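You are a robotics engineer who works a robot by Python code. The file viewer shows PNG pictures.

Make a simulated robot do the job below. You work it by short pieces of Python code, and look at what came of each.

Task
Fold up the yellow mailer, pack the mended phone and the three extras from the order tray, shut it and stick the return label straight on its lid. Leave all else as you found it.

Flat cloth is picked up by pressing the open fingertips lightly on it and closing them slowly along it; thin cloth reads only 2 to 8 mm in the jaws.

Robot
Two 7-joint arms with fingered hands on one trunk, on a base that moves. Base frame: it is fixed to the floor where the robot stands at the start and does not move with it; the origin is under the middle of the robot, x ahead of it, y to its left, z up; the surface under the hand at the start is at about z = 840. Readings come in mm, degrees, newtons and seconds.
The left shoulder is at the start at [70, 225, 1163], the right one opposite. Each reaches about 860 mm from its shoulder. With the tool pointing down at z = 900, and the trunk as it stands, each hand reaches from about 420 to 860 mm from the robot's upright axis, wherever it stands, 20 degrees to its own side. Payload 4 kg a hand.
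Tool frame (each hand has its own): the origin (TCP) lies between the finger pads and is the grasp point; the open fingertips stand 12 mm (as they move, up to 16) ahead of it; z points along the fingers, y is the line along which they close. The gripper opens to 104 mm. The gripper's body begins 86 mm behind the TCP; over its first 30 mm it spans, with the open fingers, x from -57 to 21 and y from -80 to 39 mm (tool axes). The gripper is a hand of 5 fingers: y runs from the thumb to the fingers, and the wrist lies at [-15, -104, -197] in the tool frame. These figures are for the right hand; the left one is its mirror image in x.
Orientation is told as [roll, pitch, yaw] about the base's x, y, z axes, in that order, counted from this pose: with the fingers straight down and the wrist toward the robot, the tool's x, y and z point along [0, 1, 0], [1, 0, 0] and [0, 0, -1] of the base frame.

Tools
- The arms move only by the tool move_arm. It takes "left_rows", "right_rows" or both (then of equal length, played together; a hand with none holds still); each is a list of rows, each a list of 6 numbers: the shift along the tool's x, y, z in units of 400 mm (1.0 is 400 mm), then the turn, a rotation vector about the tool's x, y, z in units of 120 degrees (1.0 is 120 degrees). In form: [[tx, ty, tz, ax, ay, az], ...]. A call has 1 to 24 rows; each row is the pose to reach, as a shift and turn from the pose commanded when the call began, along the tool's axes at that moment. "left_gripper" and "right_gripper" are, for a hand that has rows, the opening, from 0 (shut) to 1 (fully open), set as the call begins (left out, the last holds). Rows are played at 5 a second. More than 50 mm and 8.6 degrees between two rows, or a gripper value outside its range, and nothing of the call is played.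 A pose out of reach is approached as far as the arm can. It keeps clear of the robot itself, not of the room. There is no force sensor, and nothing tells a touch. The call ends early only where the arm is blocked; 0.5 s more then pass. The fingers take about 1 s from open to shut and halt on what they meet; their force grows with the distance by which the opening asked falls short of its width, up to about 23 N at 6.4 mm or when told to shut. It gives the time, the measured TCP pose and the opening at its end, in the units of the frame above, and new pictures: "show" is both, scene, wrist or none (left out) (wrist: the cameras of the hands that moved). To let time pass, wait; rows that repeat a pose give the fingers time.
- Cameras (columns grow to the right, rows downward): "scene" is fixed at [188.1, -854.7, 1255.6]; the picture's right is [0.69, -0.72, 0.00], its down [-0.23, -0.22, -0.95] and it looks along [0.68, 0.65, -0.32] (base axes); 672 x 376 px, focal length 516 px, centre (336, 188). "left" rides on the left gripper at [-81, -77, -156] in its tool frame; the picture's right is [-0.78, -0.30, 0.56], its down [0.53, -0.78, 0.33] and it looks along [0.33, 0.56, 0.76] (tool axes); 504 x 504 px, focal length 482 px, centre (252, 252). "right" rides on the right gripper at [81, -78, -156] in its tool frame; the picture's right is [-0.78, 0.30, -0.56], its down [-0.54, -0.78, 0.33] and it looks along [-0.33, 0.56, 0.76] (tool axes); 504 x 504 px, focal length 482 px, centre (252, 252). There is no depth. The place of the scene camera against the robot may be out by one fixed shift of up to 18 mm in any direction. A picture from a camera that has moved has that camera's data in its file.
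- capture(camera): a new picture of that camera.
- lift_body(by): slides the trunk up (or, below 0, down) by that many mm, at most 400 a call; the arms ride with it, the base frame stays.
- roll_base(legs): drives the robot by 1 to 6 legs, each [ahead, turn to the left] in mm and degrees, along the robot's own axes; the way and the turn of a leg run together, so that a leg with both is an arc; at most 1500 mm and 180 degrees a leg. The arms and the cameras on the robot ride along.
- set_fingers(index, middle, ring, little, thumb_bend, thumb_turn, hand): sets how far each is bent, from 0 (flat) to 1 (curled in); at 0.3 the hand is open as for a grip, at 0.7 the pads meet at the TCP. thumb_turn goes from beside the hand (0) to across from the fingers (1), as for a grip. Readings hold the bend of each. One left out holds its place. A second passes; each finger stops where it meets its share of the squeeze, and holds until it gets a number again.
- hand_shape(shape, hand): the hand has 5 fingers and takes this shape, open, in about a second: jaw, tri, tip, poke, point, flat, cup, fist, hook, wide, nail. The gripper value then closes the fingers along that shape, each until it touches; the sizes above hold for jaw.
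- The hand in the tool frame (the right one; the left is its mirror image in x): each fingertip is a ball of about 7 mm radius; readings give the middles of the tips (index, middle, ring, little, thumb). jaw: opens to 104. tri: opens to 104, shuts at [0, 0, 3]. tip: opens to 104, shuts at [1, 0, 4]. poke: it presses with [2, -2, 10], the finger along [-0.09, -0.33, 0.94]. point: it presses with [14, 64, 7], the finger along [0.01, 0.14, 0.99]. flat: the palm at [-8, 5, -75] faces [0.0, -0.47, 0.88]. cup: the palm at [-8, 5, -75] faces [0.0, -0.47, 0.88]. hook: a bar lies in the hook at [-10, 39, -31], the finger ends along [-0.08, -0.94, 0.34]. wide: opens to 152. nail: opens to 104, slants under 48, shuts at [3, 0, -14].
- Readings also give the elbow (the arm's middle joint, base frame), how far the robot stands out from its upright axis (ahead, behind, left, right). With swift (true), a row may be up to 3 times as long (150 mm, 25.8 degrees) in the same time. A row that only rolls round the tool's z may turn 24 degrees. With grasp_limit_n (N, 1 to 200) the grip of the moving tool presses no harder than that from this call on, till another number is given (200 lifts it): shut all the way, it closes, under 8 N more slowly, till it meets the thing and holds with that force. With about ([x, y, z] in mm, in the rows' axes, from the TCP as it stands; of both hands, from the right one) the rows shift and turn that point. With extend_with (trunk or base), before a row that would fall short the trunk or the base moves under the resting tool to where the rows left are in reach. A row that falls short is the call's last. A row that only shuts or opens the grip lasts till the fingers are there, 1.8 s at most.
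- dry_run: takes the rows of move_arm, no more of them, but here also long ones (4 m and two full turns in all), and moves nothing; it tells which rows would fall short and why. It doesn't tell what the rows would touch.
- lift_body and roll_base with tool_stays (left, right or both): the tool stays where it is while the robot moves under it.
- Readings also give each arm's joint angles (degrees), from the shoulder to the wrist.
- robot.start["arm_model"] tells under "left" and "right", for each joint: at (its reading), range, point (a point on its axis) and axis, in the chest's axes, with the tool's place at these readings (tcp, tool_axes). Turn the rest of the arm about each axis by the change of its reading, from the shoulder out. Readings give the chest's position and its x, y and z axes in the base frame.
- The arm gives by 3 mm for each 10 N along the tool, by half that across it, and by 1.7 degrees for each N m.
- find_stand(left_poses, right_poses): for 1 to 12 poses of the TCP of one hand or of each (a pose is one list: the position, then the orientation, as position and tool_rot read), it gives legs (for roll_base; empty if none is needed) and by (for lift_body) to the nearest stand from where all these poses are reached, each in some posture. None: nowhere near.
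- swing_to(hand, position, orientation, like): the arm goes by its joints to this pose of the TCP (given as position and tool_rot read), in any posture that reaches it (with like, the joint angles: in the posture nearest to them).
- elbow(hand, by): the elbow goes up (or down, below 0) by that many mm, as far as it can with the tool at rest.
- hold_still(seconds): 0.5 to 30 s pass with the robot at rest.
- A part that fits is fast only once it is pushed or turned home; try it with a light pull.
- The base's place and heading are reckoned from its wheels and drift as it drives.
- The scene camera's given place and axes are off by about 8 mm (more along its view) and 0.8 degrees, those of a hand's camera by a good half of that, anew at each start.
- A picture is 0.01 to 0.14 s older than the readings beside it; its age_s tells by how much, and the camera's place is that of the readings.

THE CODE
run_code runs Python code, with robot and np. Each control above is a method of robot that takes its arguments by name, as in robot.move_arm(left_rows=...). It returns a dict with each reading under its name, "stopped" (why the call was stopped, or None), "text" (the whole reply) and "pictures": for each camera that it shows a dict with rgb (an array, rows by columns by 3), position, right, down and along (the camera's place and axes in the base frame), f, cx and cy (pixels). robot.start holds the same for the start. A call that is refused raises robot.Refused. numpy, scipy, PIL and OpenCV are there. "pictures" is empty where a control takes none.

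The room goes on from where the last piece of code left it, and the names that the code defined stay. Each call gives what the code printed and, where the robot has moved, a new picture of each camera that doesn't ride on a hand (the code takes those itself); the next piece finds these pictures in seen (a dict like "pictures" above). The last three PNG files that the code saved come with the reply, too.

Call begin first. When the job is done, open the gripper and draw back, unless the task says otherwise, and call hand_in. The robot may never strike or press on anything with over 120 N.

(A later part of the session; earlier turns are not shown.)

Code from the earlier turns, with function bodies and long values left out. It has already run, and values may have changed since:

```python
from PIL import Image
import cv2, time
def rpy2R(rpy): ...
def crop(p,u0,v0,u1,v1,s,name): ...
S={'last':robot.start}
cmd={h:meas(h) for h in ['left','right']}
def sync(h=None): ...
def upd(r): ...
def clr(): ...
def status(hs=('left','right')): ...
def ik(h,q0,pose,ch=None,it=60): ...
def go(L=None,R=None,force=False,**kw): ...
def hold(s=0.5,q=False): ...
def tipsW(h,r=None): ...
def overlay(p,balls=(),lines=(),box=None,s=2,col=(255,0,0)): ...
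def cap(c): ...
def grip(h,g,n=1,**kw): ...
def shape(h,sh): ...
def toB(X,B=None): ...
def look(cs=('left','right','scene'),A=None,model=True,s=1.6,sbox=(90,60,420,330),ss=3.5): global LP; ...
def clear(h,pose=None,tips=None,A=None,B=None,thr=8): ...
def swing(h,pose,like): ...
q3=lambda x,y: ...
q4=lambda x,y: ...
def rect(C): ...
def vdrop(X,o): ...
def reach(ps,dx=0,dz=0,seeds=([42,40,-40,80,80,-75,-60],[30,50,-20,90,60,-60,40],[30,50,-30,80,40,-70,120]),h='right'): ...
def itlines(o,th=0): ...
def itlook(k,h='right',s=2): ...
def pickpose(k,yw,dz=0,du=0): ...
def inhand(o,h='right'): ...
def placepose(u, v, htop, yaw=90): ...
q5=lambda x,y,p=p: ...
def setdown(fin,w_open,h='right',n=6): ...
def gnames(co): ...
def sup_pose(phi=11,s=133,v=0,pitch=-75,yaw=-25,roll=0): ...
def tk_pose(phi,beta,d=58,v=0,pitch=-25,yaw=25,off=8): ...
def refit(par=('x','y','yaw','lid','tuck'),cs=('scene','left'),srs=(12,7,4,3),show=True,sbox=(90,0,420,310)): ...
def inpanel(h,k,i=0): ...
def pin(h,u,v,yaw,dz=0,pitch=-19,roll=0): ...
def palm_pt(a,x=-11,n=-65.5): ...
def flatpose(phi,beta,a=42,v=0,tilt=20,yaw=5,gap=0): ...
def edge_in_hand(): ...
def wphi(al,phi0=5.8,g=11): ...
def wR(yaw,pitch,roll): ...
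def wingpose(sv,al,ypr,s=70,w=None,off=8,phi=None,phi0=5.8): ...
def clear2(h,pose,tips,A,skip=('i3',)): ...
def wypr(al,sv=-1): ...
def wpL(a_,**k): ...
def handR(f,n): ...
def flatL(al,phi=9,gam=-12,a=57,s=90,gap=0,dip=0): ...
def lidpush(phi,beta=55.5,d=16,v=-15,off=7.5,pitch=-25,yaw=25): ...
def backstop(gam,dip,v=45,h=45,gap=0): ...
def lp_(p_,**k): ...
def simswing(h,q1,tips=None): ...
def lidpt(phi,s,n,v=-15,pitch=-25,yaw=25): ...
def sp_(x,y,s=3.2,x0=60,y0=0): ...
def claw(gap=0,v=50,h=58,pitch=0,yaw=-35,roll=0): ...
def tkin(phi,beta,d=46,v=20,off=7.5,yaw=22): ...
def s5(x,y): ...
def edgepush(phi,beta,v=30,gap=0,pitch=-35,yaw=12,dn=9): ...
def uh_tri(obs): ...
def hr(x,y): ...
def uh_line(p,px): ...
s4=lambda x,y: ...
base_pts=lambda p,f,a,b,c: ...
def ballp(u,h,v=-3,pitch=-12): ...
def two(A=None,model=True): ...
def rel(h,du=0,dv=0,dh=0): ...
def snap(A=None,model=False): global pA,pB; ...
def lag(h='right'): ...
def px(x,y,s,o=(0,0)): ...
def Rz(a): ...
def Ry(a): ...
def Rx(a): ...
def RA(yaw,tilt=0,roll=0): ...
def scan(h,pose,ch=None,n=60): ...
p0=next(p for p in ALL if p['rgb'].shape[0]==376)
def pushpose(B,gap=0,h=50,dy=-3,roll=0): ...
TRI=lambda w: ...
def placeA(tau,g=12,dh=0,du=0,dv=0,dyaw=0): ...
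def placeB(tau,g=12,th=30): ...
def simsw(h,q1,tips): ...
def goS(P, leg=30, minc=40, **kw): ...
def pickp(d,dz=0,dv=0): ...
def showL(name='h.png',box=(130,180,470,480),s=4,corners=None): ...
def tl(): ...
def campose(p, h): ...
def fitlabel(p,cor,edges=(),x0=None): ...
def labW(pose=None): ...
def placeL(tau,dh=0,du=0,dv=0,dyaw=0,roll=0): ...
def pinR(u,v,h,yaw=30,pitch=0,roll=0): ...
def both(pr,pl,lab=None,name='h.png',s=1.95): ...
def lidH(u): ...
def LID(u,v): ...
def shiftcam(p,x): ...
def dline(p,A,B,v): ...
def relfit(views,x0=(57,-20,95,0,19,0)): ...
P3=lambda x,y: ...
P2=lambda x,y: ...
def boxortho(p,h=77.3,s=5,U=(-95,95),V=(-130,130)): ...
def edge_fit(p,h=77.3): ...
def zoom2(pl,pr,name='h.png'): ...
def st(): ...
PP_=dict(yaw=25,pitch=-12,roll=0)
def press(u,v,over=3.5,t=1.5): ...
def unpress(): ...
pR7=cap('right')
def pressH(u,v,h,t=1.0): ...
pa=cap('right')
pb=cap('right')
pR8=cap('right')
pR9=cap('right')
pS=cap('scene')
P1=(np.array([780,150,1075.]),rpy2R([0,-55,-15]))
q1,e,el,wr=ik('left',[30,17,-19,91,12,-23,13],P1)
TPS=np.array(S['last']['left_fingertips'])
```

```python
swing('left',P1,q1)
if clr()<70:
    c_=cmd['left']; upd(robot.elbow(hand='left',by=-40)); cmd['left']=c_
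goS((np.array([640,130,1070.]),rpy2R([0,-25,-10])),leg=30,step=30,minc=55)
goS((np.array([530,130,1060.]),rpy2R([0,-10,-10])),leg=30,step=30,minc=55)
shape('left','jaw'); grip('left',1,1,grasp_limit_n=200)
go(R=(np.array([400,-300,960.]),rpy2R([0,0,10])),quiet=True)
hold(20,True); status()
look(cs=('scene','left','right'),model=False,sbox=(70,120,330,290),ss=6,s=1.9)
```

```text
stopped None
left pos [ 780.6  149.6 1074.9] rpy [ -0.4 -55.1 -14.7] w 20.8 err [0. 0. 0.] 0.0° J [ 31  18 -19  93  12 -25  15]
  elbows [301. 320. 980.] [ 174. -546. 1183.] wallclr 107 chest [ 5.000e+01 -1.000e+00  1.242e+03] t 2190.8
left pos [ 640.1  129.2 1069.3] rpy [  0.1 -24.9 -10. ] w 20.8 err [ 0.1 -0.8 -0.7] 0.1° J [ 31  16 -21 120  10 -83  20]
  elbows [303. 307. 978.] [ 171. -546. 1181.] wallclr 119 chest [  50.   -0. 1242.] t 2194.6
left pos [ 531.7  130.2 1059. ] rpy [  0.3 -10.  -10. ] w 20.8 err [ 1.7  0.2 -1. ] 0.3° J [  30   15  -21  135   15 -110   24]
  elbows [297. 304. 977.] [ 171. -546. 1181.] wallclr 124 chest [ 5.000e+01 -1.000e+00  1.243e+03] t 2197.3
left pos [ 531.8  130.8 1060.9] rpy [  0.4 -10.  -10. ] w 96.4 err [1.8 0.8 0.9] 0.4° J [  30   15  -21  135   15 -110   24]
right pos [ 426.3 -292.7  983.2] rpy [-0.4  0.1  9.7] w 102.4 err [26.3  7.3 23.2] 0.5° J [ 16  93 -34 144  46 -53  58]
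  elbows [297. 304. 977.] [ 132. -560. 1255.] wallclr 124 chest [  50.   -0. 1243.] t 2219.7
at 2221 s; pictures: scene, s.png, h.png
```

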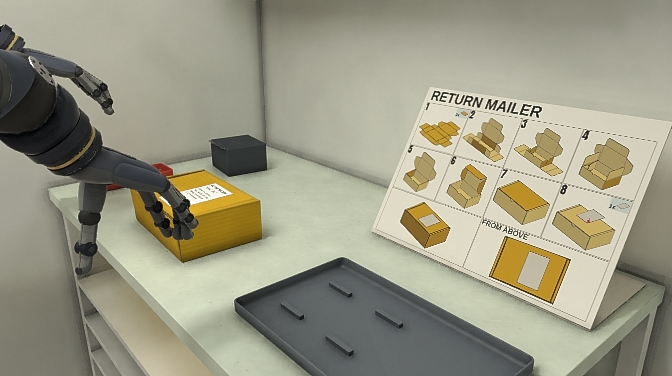

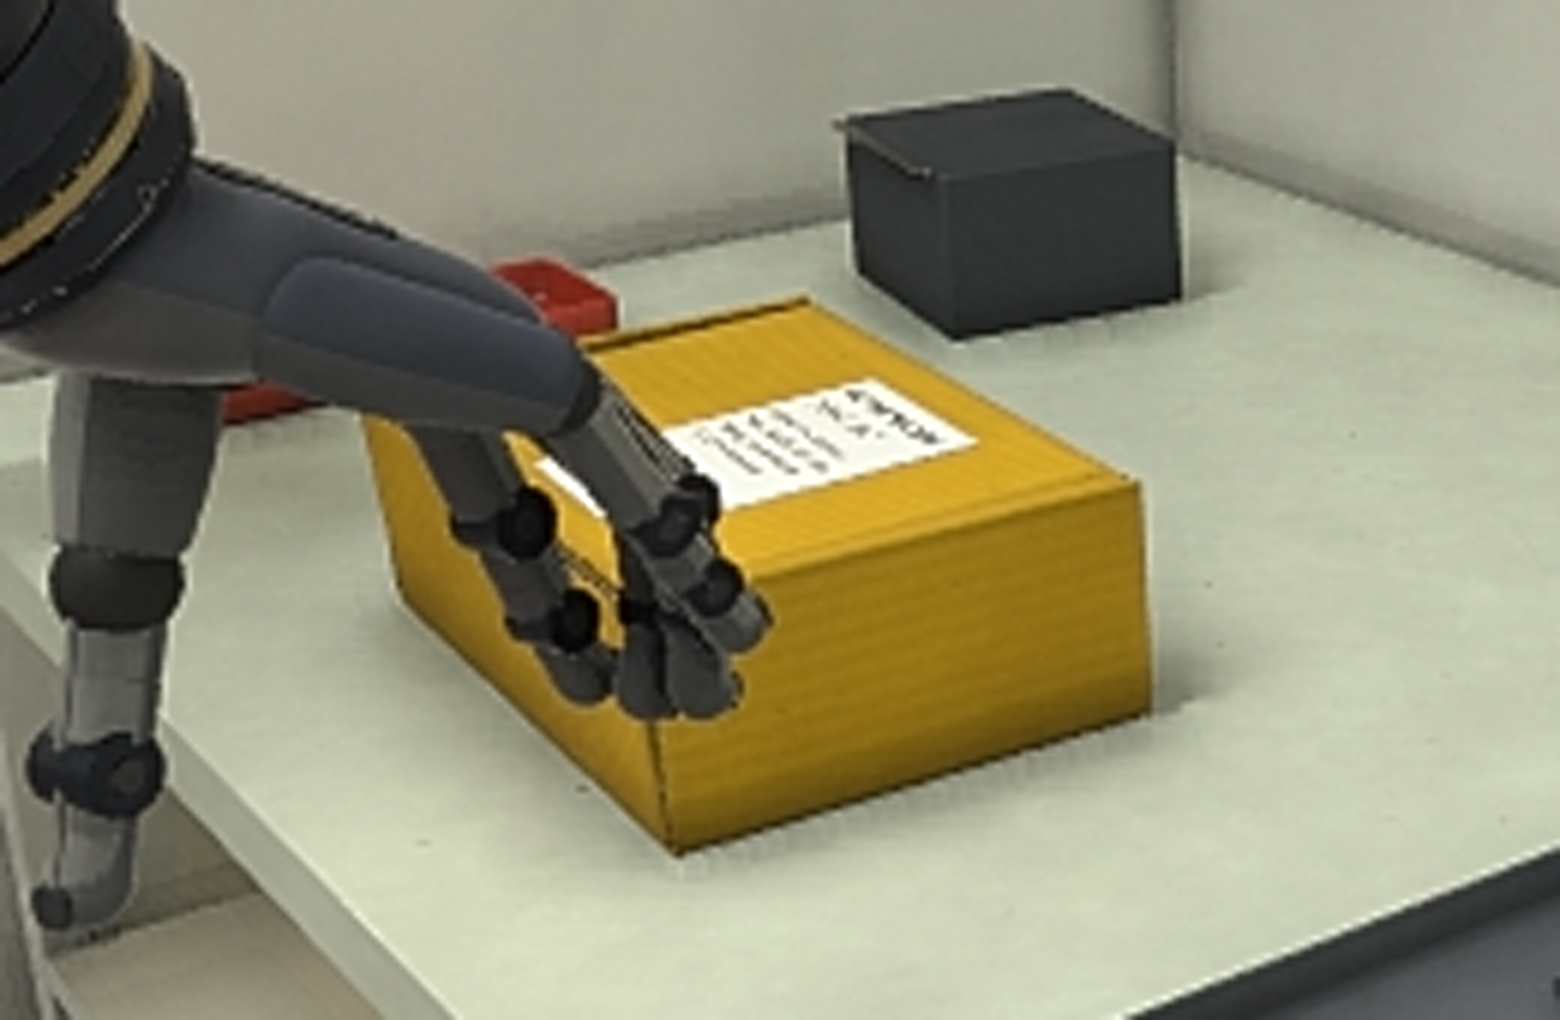

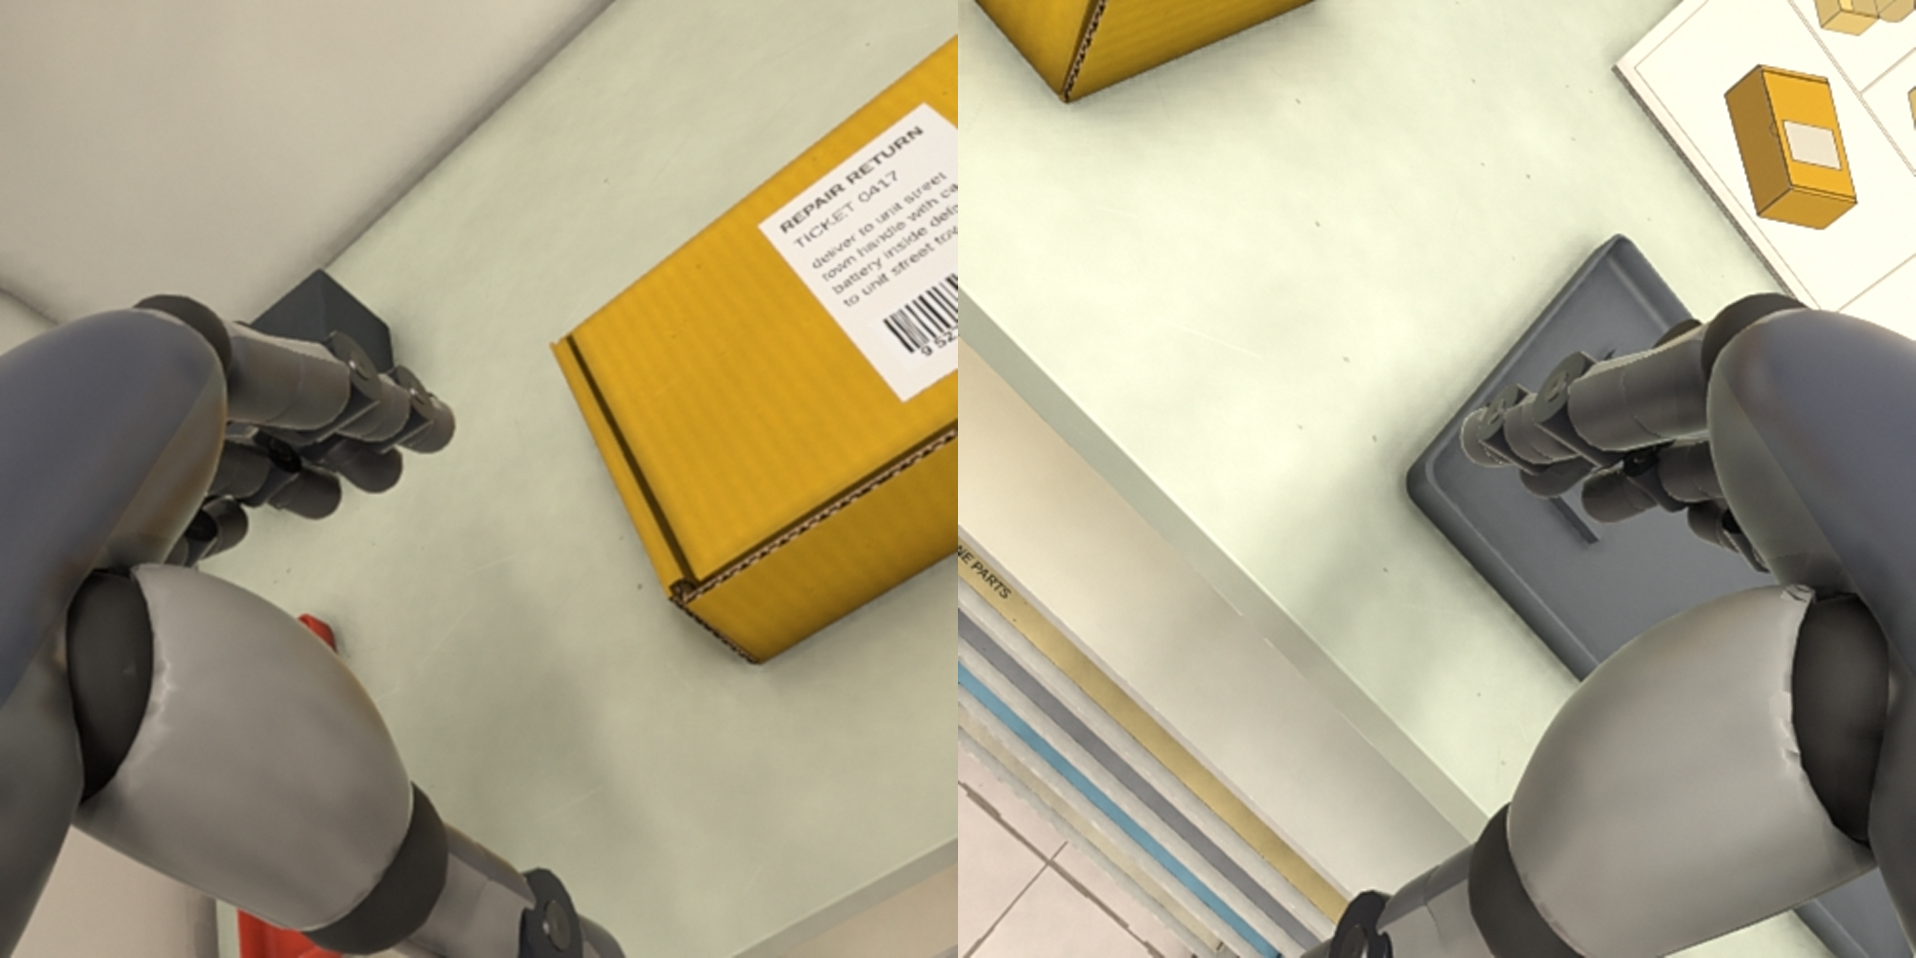

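```python
sync('right')
go(R=(np.array([480,-260,1160.]),rpy2R([0,-20,10])))
pE0=cap('scene'); hold(30,True); hold(30,True); pE1=cap('scene')
a=cv2.resize(p0['rgb'],None,fx=2.2,fy=2.2,interpolation=cv2.INTER_CUBIC); b=cv2.resize(pE1['rgb'],None,fx=2.2,fy=2.2,interpolation=cv2.INTER_CUBIC)
Image.fromarray(np.vstack([a,b])).save('a.png')
Image.fromarray(np.hstack([overlay(p,lines=[],box=(120,155,275,270),s=6.3) for p in (pE0,pE1)])).save('s.png')
refit(['x','y','yaw','front'],cs=('scene','left'),show=False); status()
```

```text
right pos [ 431.1 -290.4  992. ] rpy [ 0.1 -0.6  9.8] w 102.4 err [ -48.9  -30.4 -168. ] 19.4° J [ 17  93 -33 144  48 -54  57]
  elbows [297. 304. 977.] [ 132. -560. 1255.] wallclr 124 chest [  50.   -0. 1243.] t 2223.4
fit {'x': 669.7, 'y': -11.4, 'yaw': -7.5, 'front': 85.0} n [391, 166] med 0.58
left pos [ 531.8  130.8 1060.9] rpy [  0.4 -10.  -10. ] w 96.4 err [1.8 0.8 0.9] 0.4° J [  30   15  -21  135   15 -110   24]
right pos [ 431.  -290.6  991.7] rpy [ 0.1 -0.6  9.8] w 102.4 err [ -49.   -30.6 -168.3] 19.4° J [ 17  93 -33 144  48 -54  57]
  elbows [297. 304. 977.] [ 132. -560. 1255.] wallclr 124 chest [  50.   -0. 1243.] t 2283.6
at 2286 s; pictures: scene, a.png, s.png
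```

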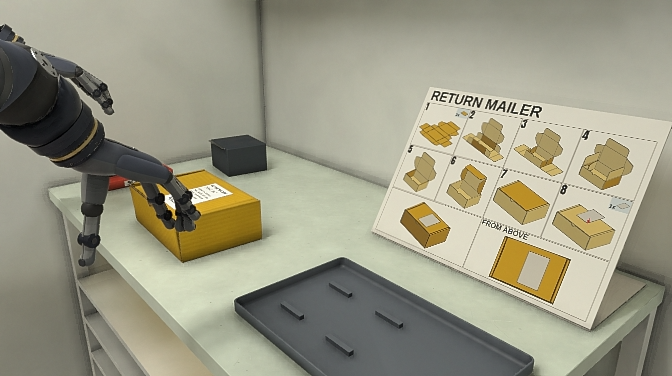

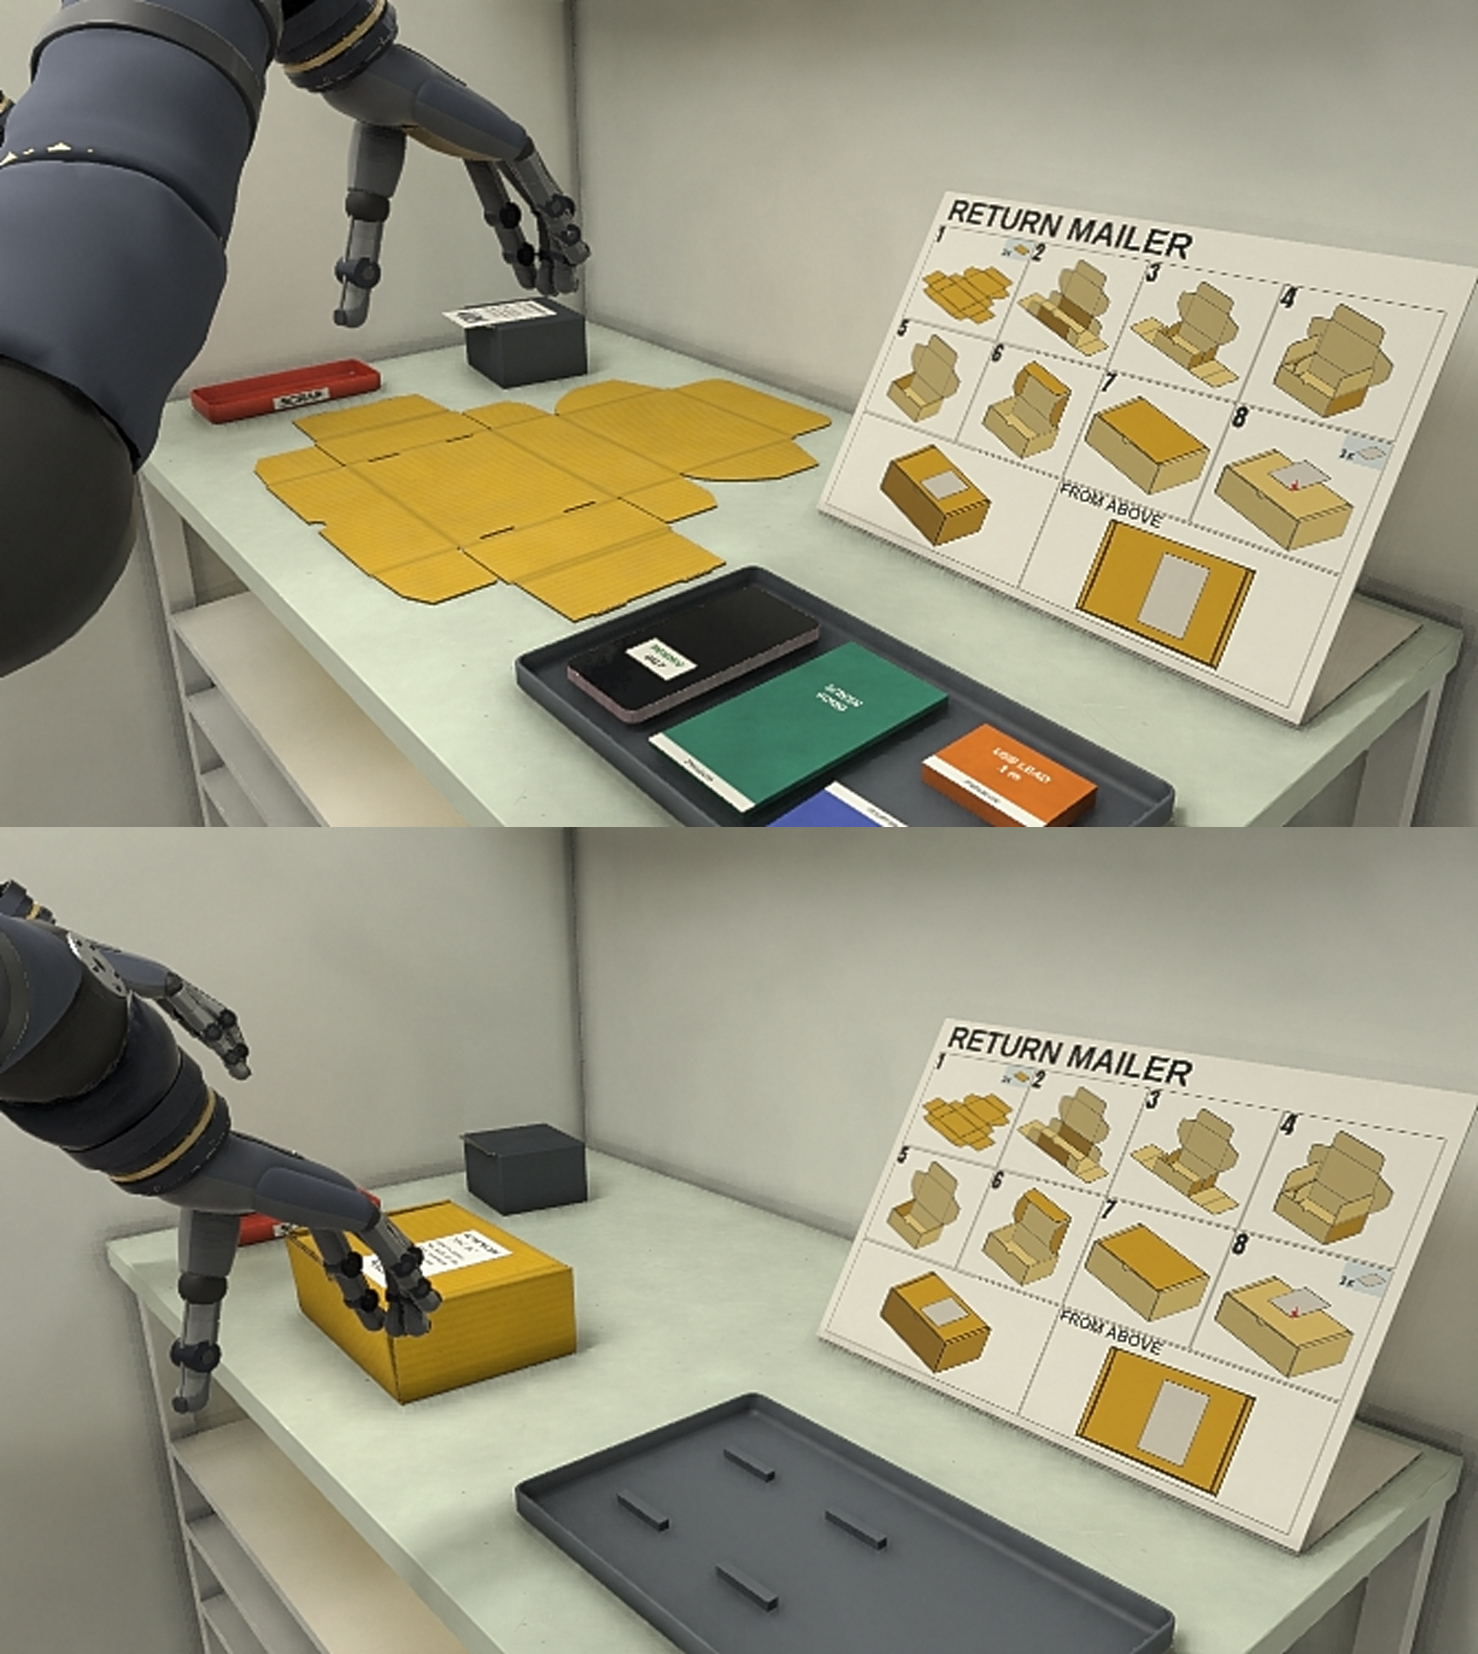

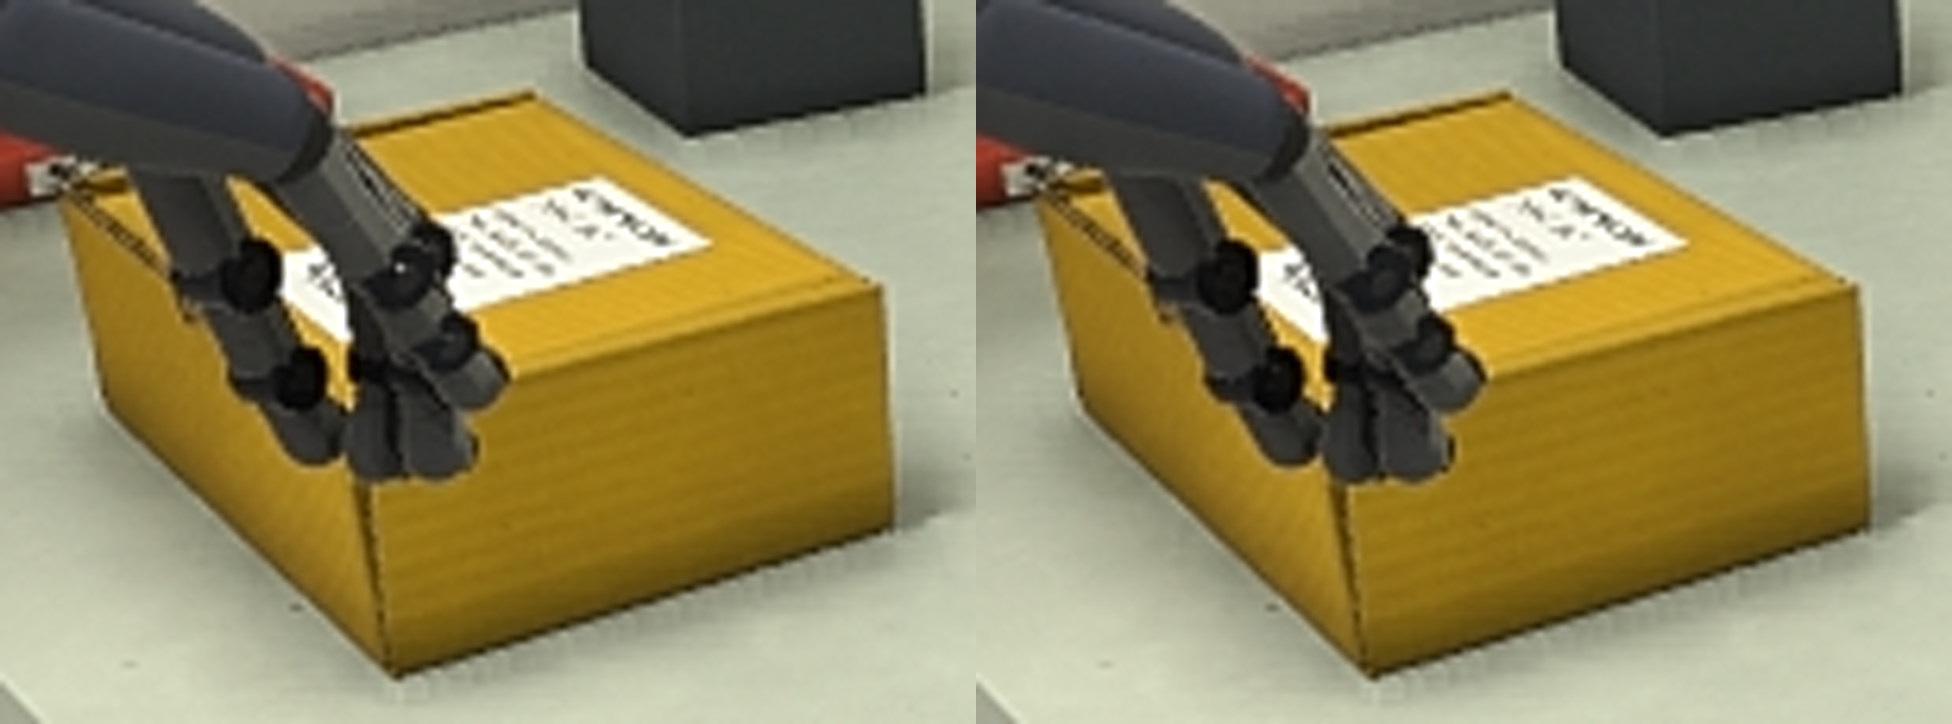

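```python
sync('right')
go(R=(np.array([490,-300,1000.]),rpy2R([0,0,8])),step=20); sync('right')
go(R=(np.array([530,-300,1150.]),rpy2R([0,-5,0])),step=25)
hold(1,True); status()
pE=cap('scene'); crop(pE,70,120,330,290,6,'s.png')
print(clear('left',thr=400).get('lid'),clear('right',thr=400).get('lid'),S['last']['left_gripper_width'],S['last']['right_gripper_width'])
```

```text
right pos [ 486.6 -301.6 1000.4] rpy [-0.1 -0.2  8.5] w 102.4 err [-3.4 -1.6  0.4] 0.5° J [ 24  79 -29 133  55 -66  44]
  elbows [297. 304. 977.] [ 162. -548. 1184.] wallclr 124 chest [  50.   -0. 1243.] t 2289.1
right pos [ 529.7 -298.9 1152.7] rpy [ 0.  -4.8  0. ] w 102.4 err [-0.3  1.1  2.7] 0.2° J [ 54  64 -26 128  63 -96  45]
  elbows [297. 304. 977.] [ 253. -518. 1167.] wallclr 124 chest [  50.   -0. 1243.] t 2290.9
left pos [ 531.9  130.5 1060.8] rpy [  0.2 -10.  -10.1] w 96.4 err [1.9 0.5 0.8] 0.2° J [  30   15  -21  135   15 -110   24]
right pos [ 529.7 -298.7 1150.4] rpy [ 0.  -4.8 -0.1] w 102.4 err [-0.3  1.3  0.4] 0.2° J [ 54  64 -26 128  62 -96  45]
  elbows [297. 304. 977.] [ 250. -517. 1163.] wallclr 124 chest [  50.   -0. 1243.] t 2292.0
('m3', 144.3) ('i3', 287.6) 96.4 102.4
at 2292 s; pictures: scene, s.png
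```

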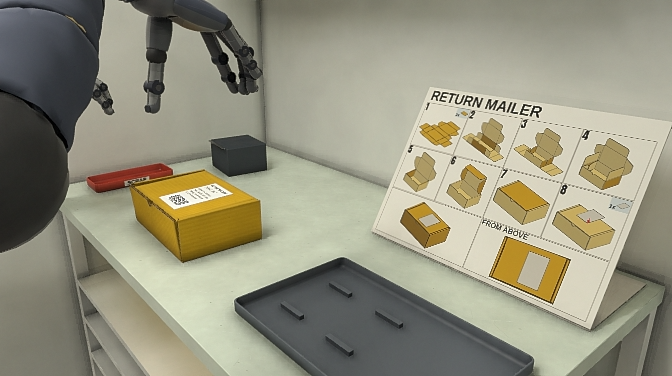

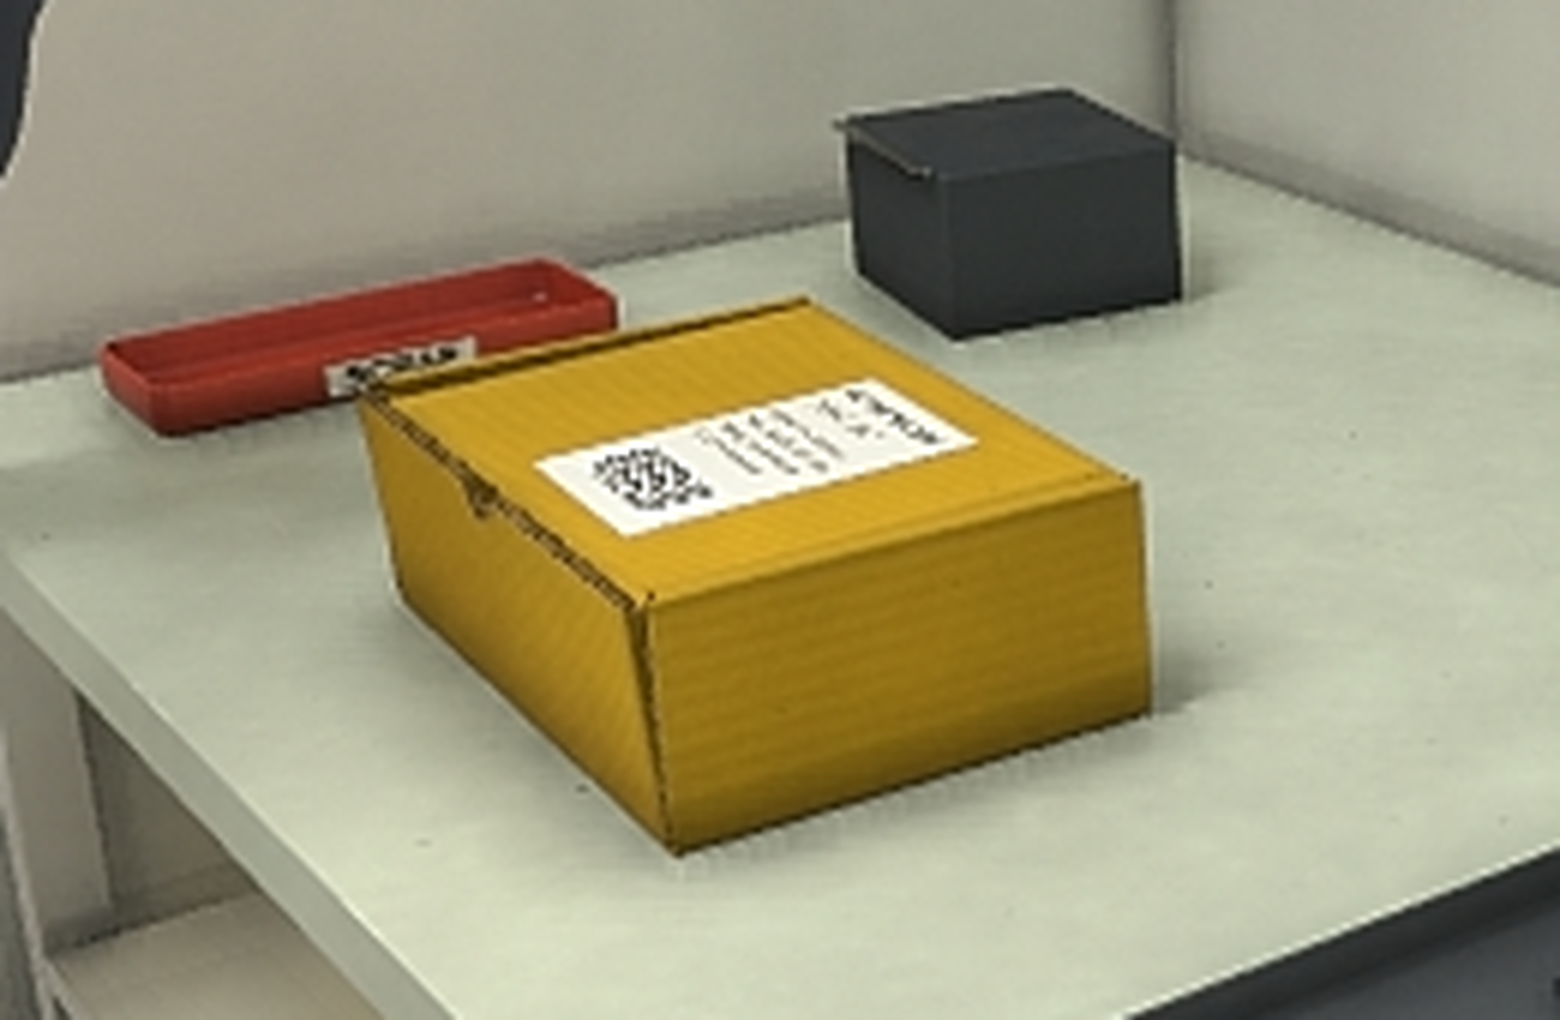

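Request:
hand_in()

```text
Handed in.
```

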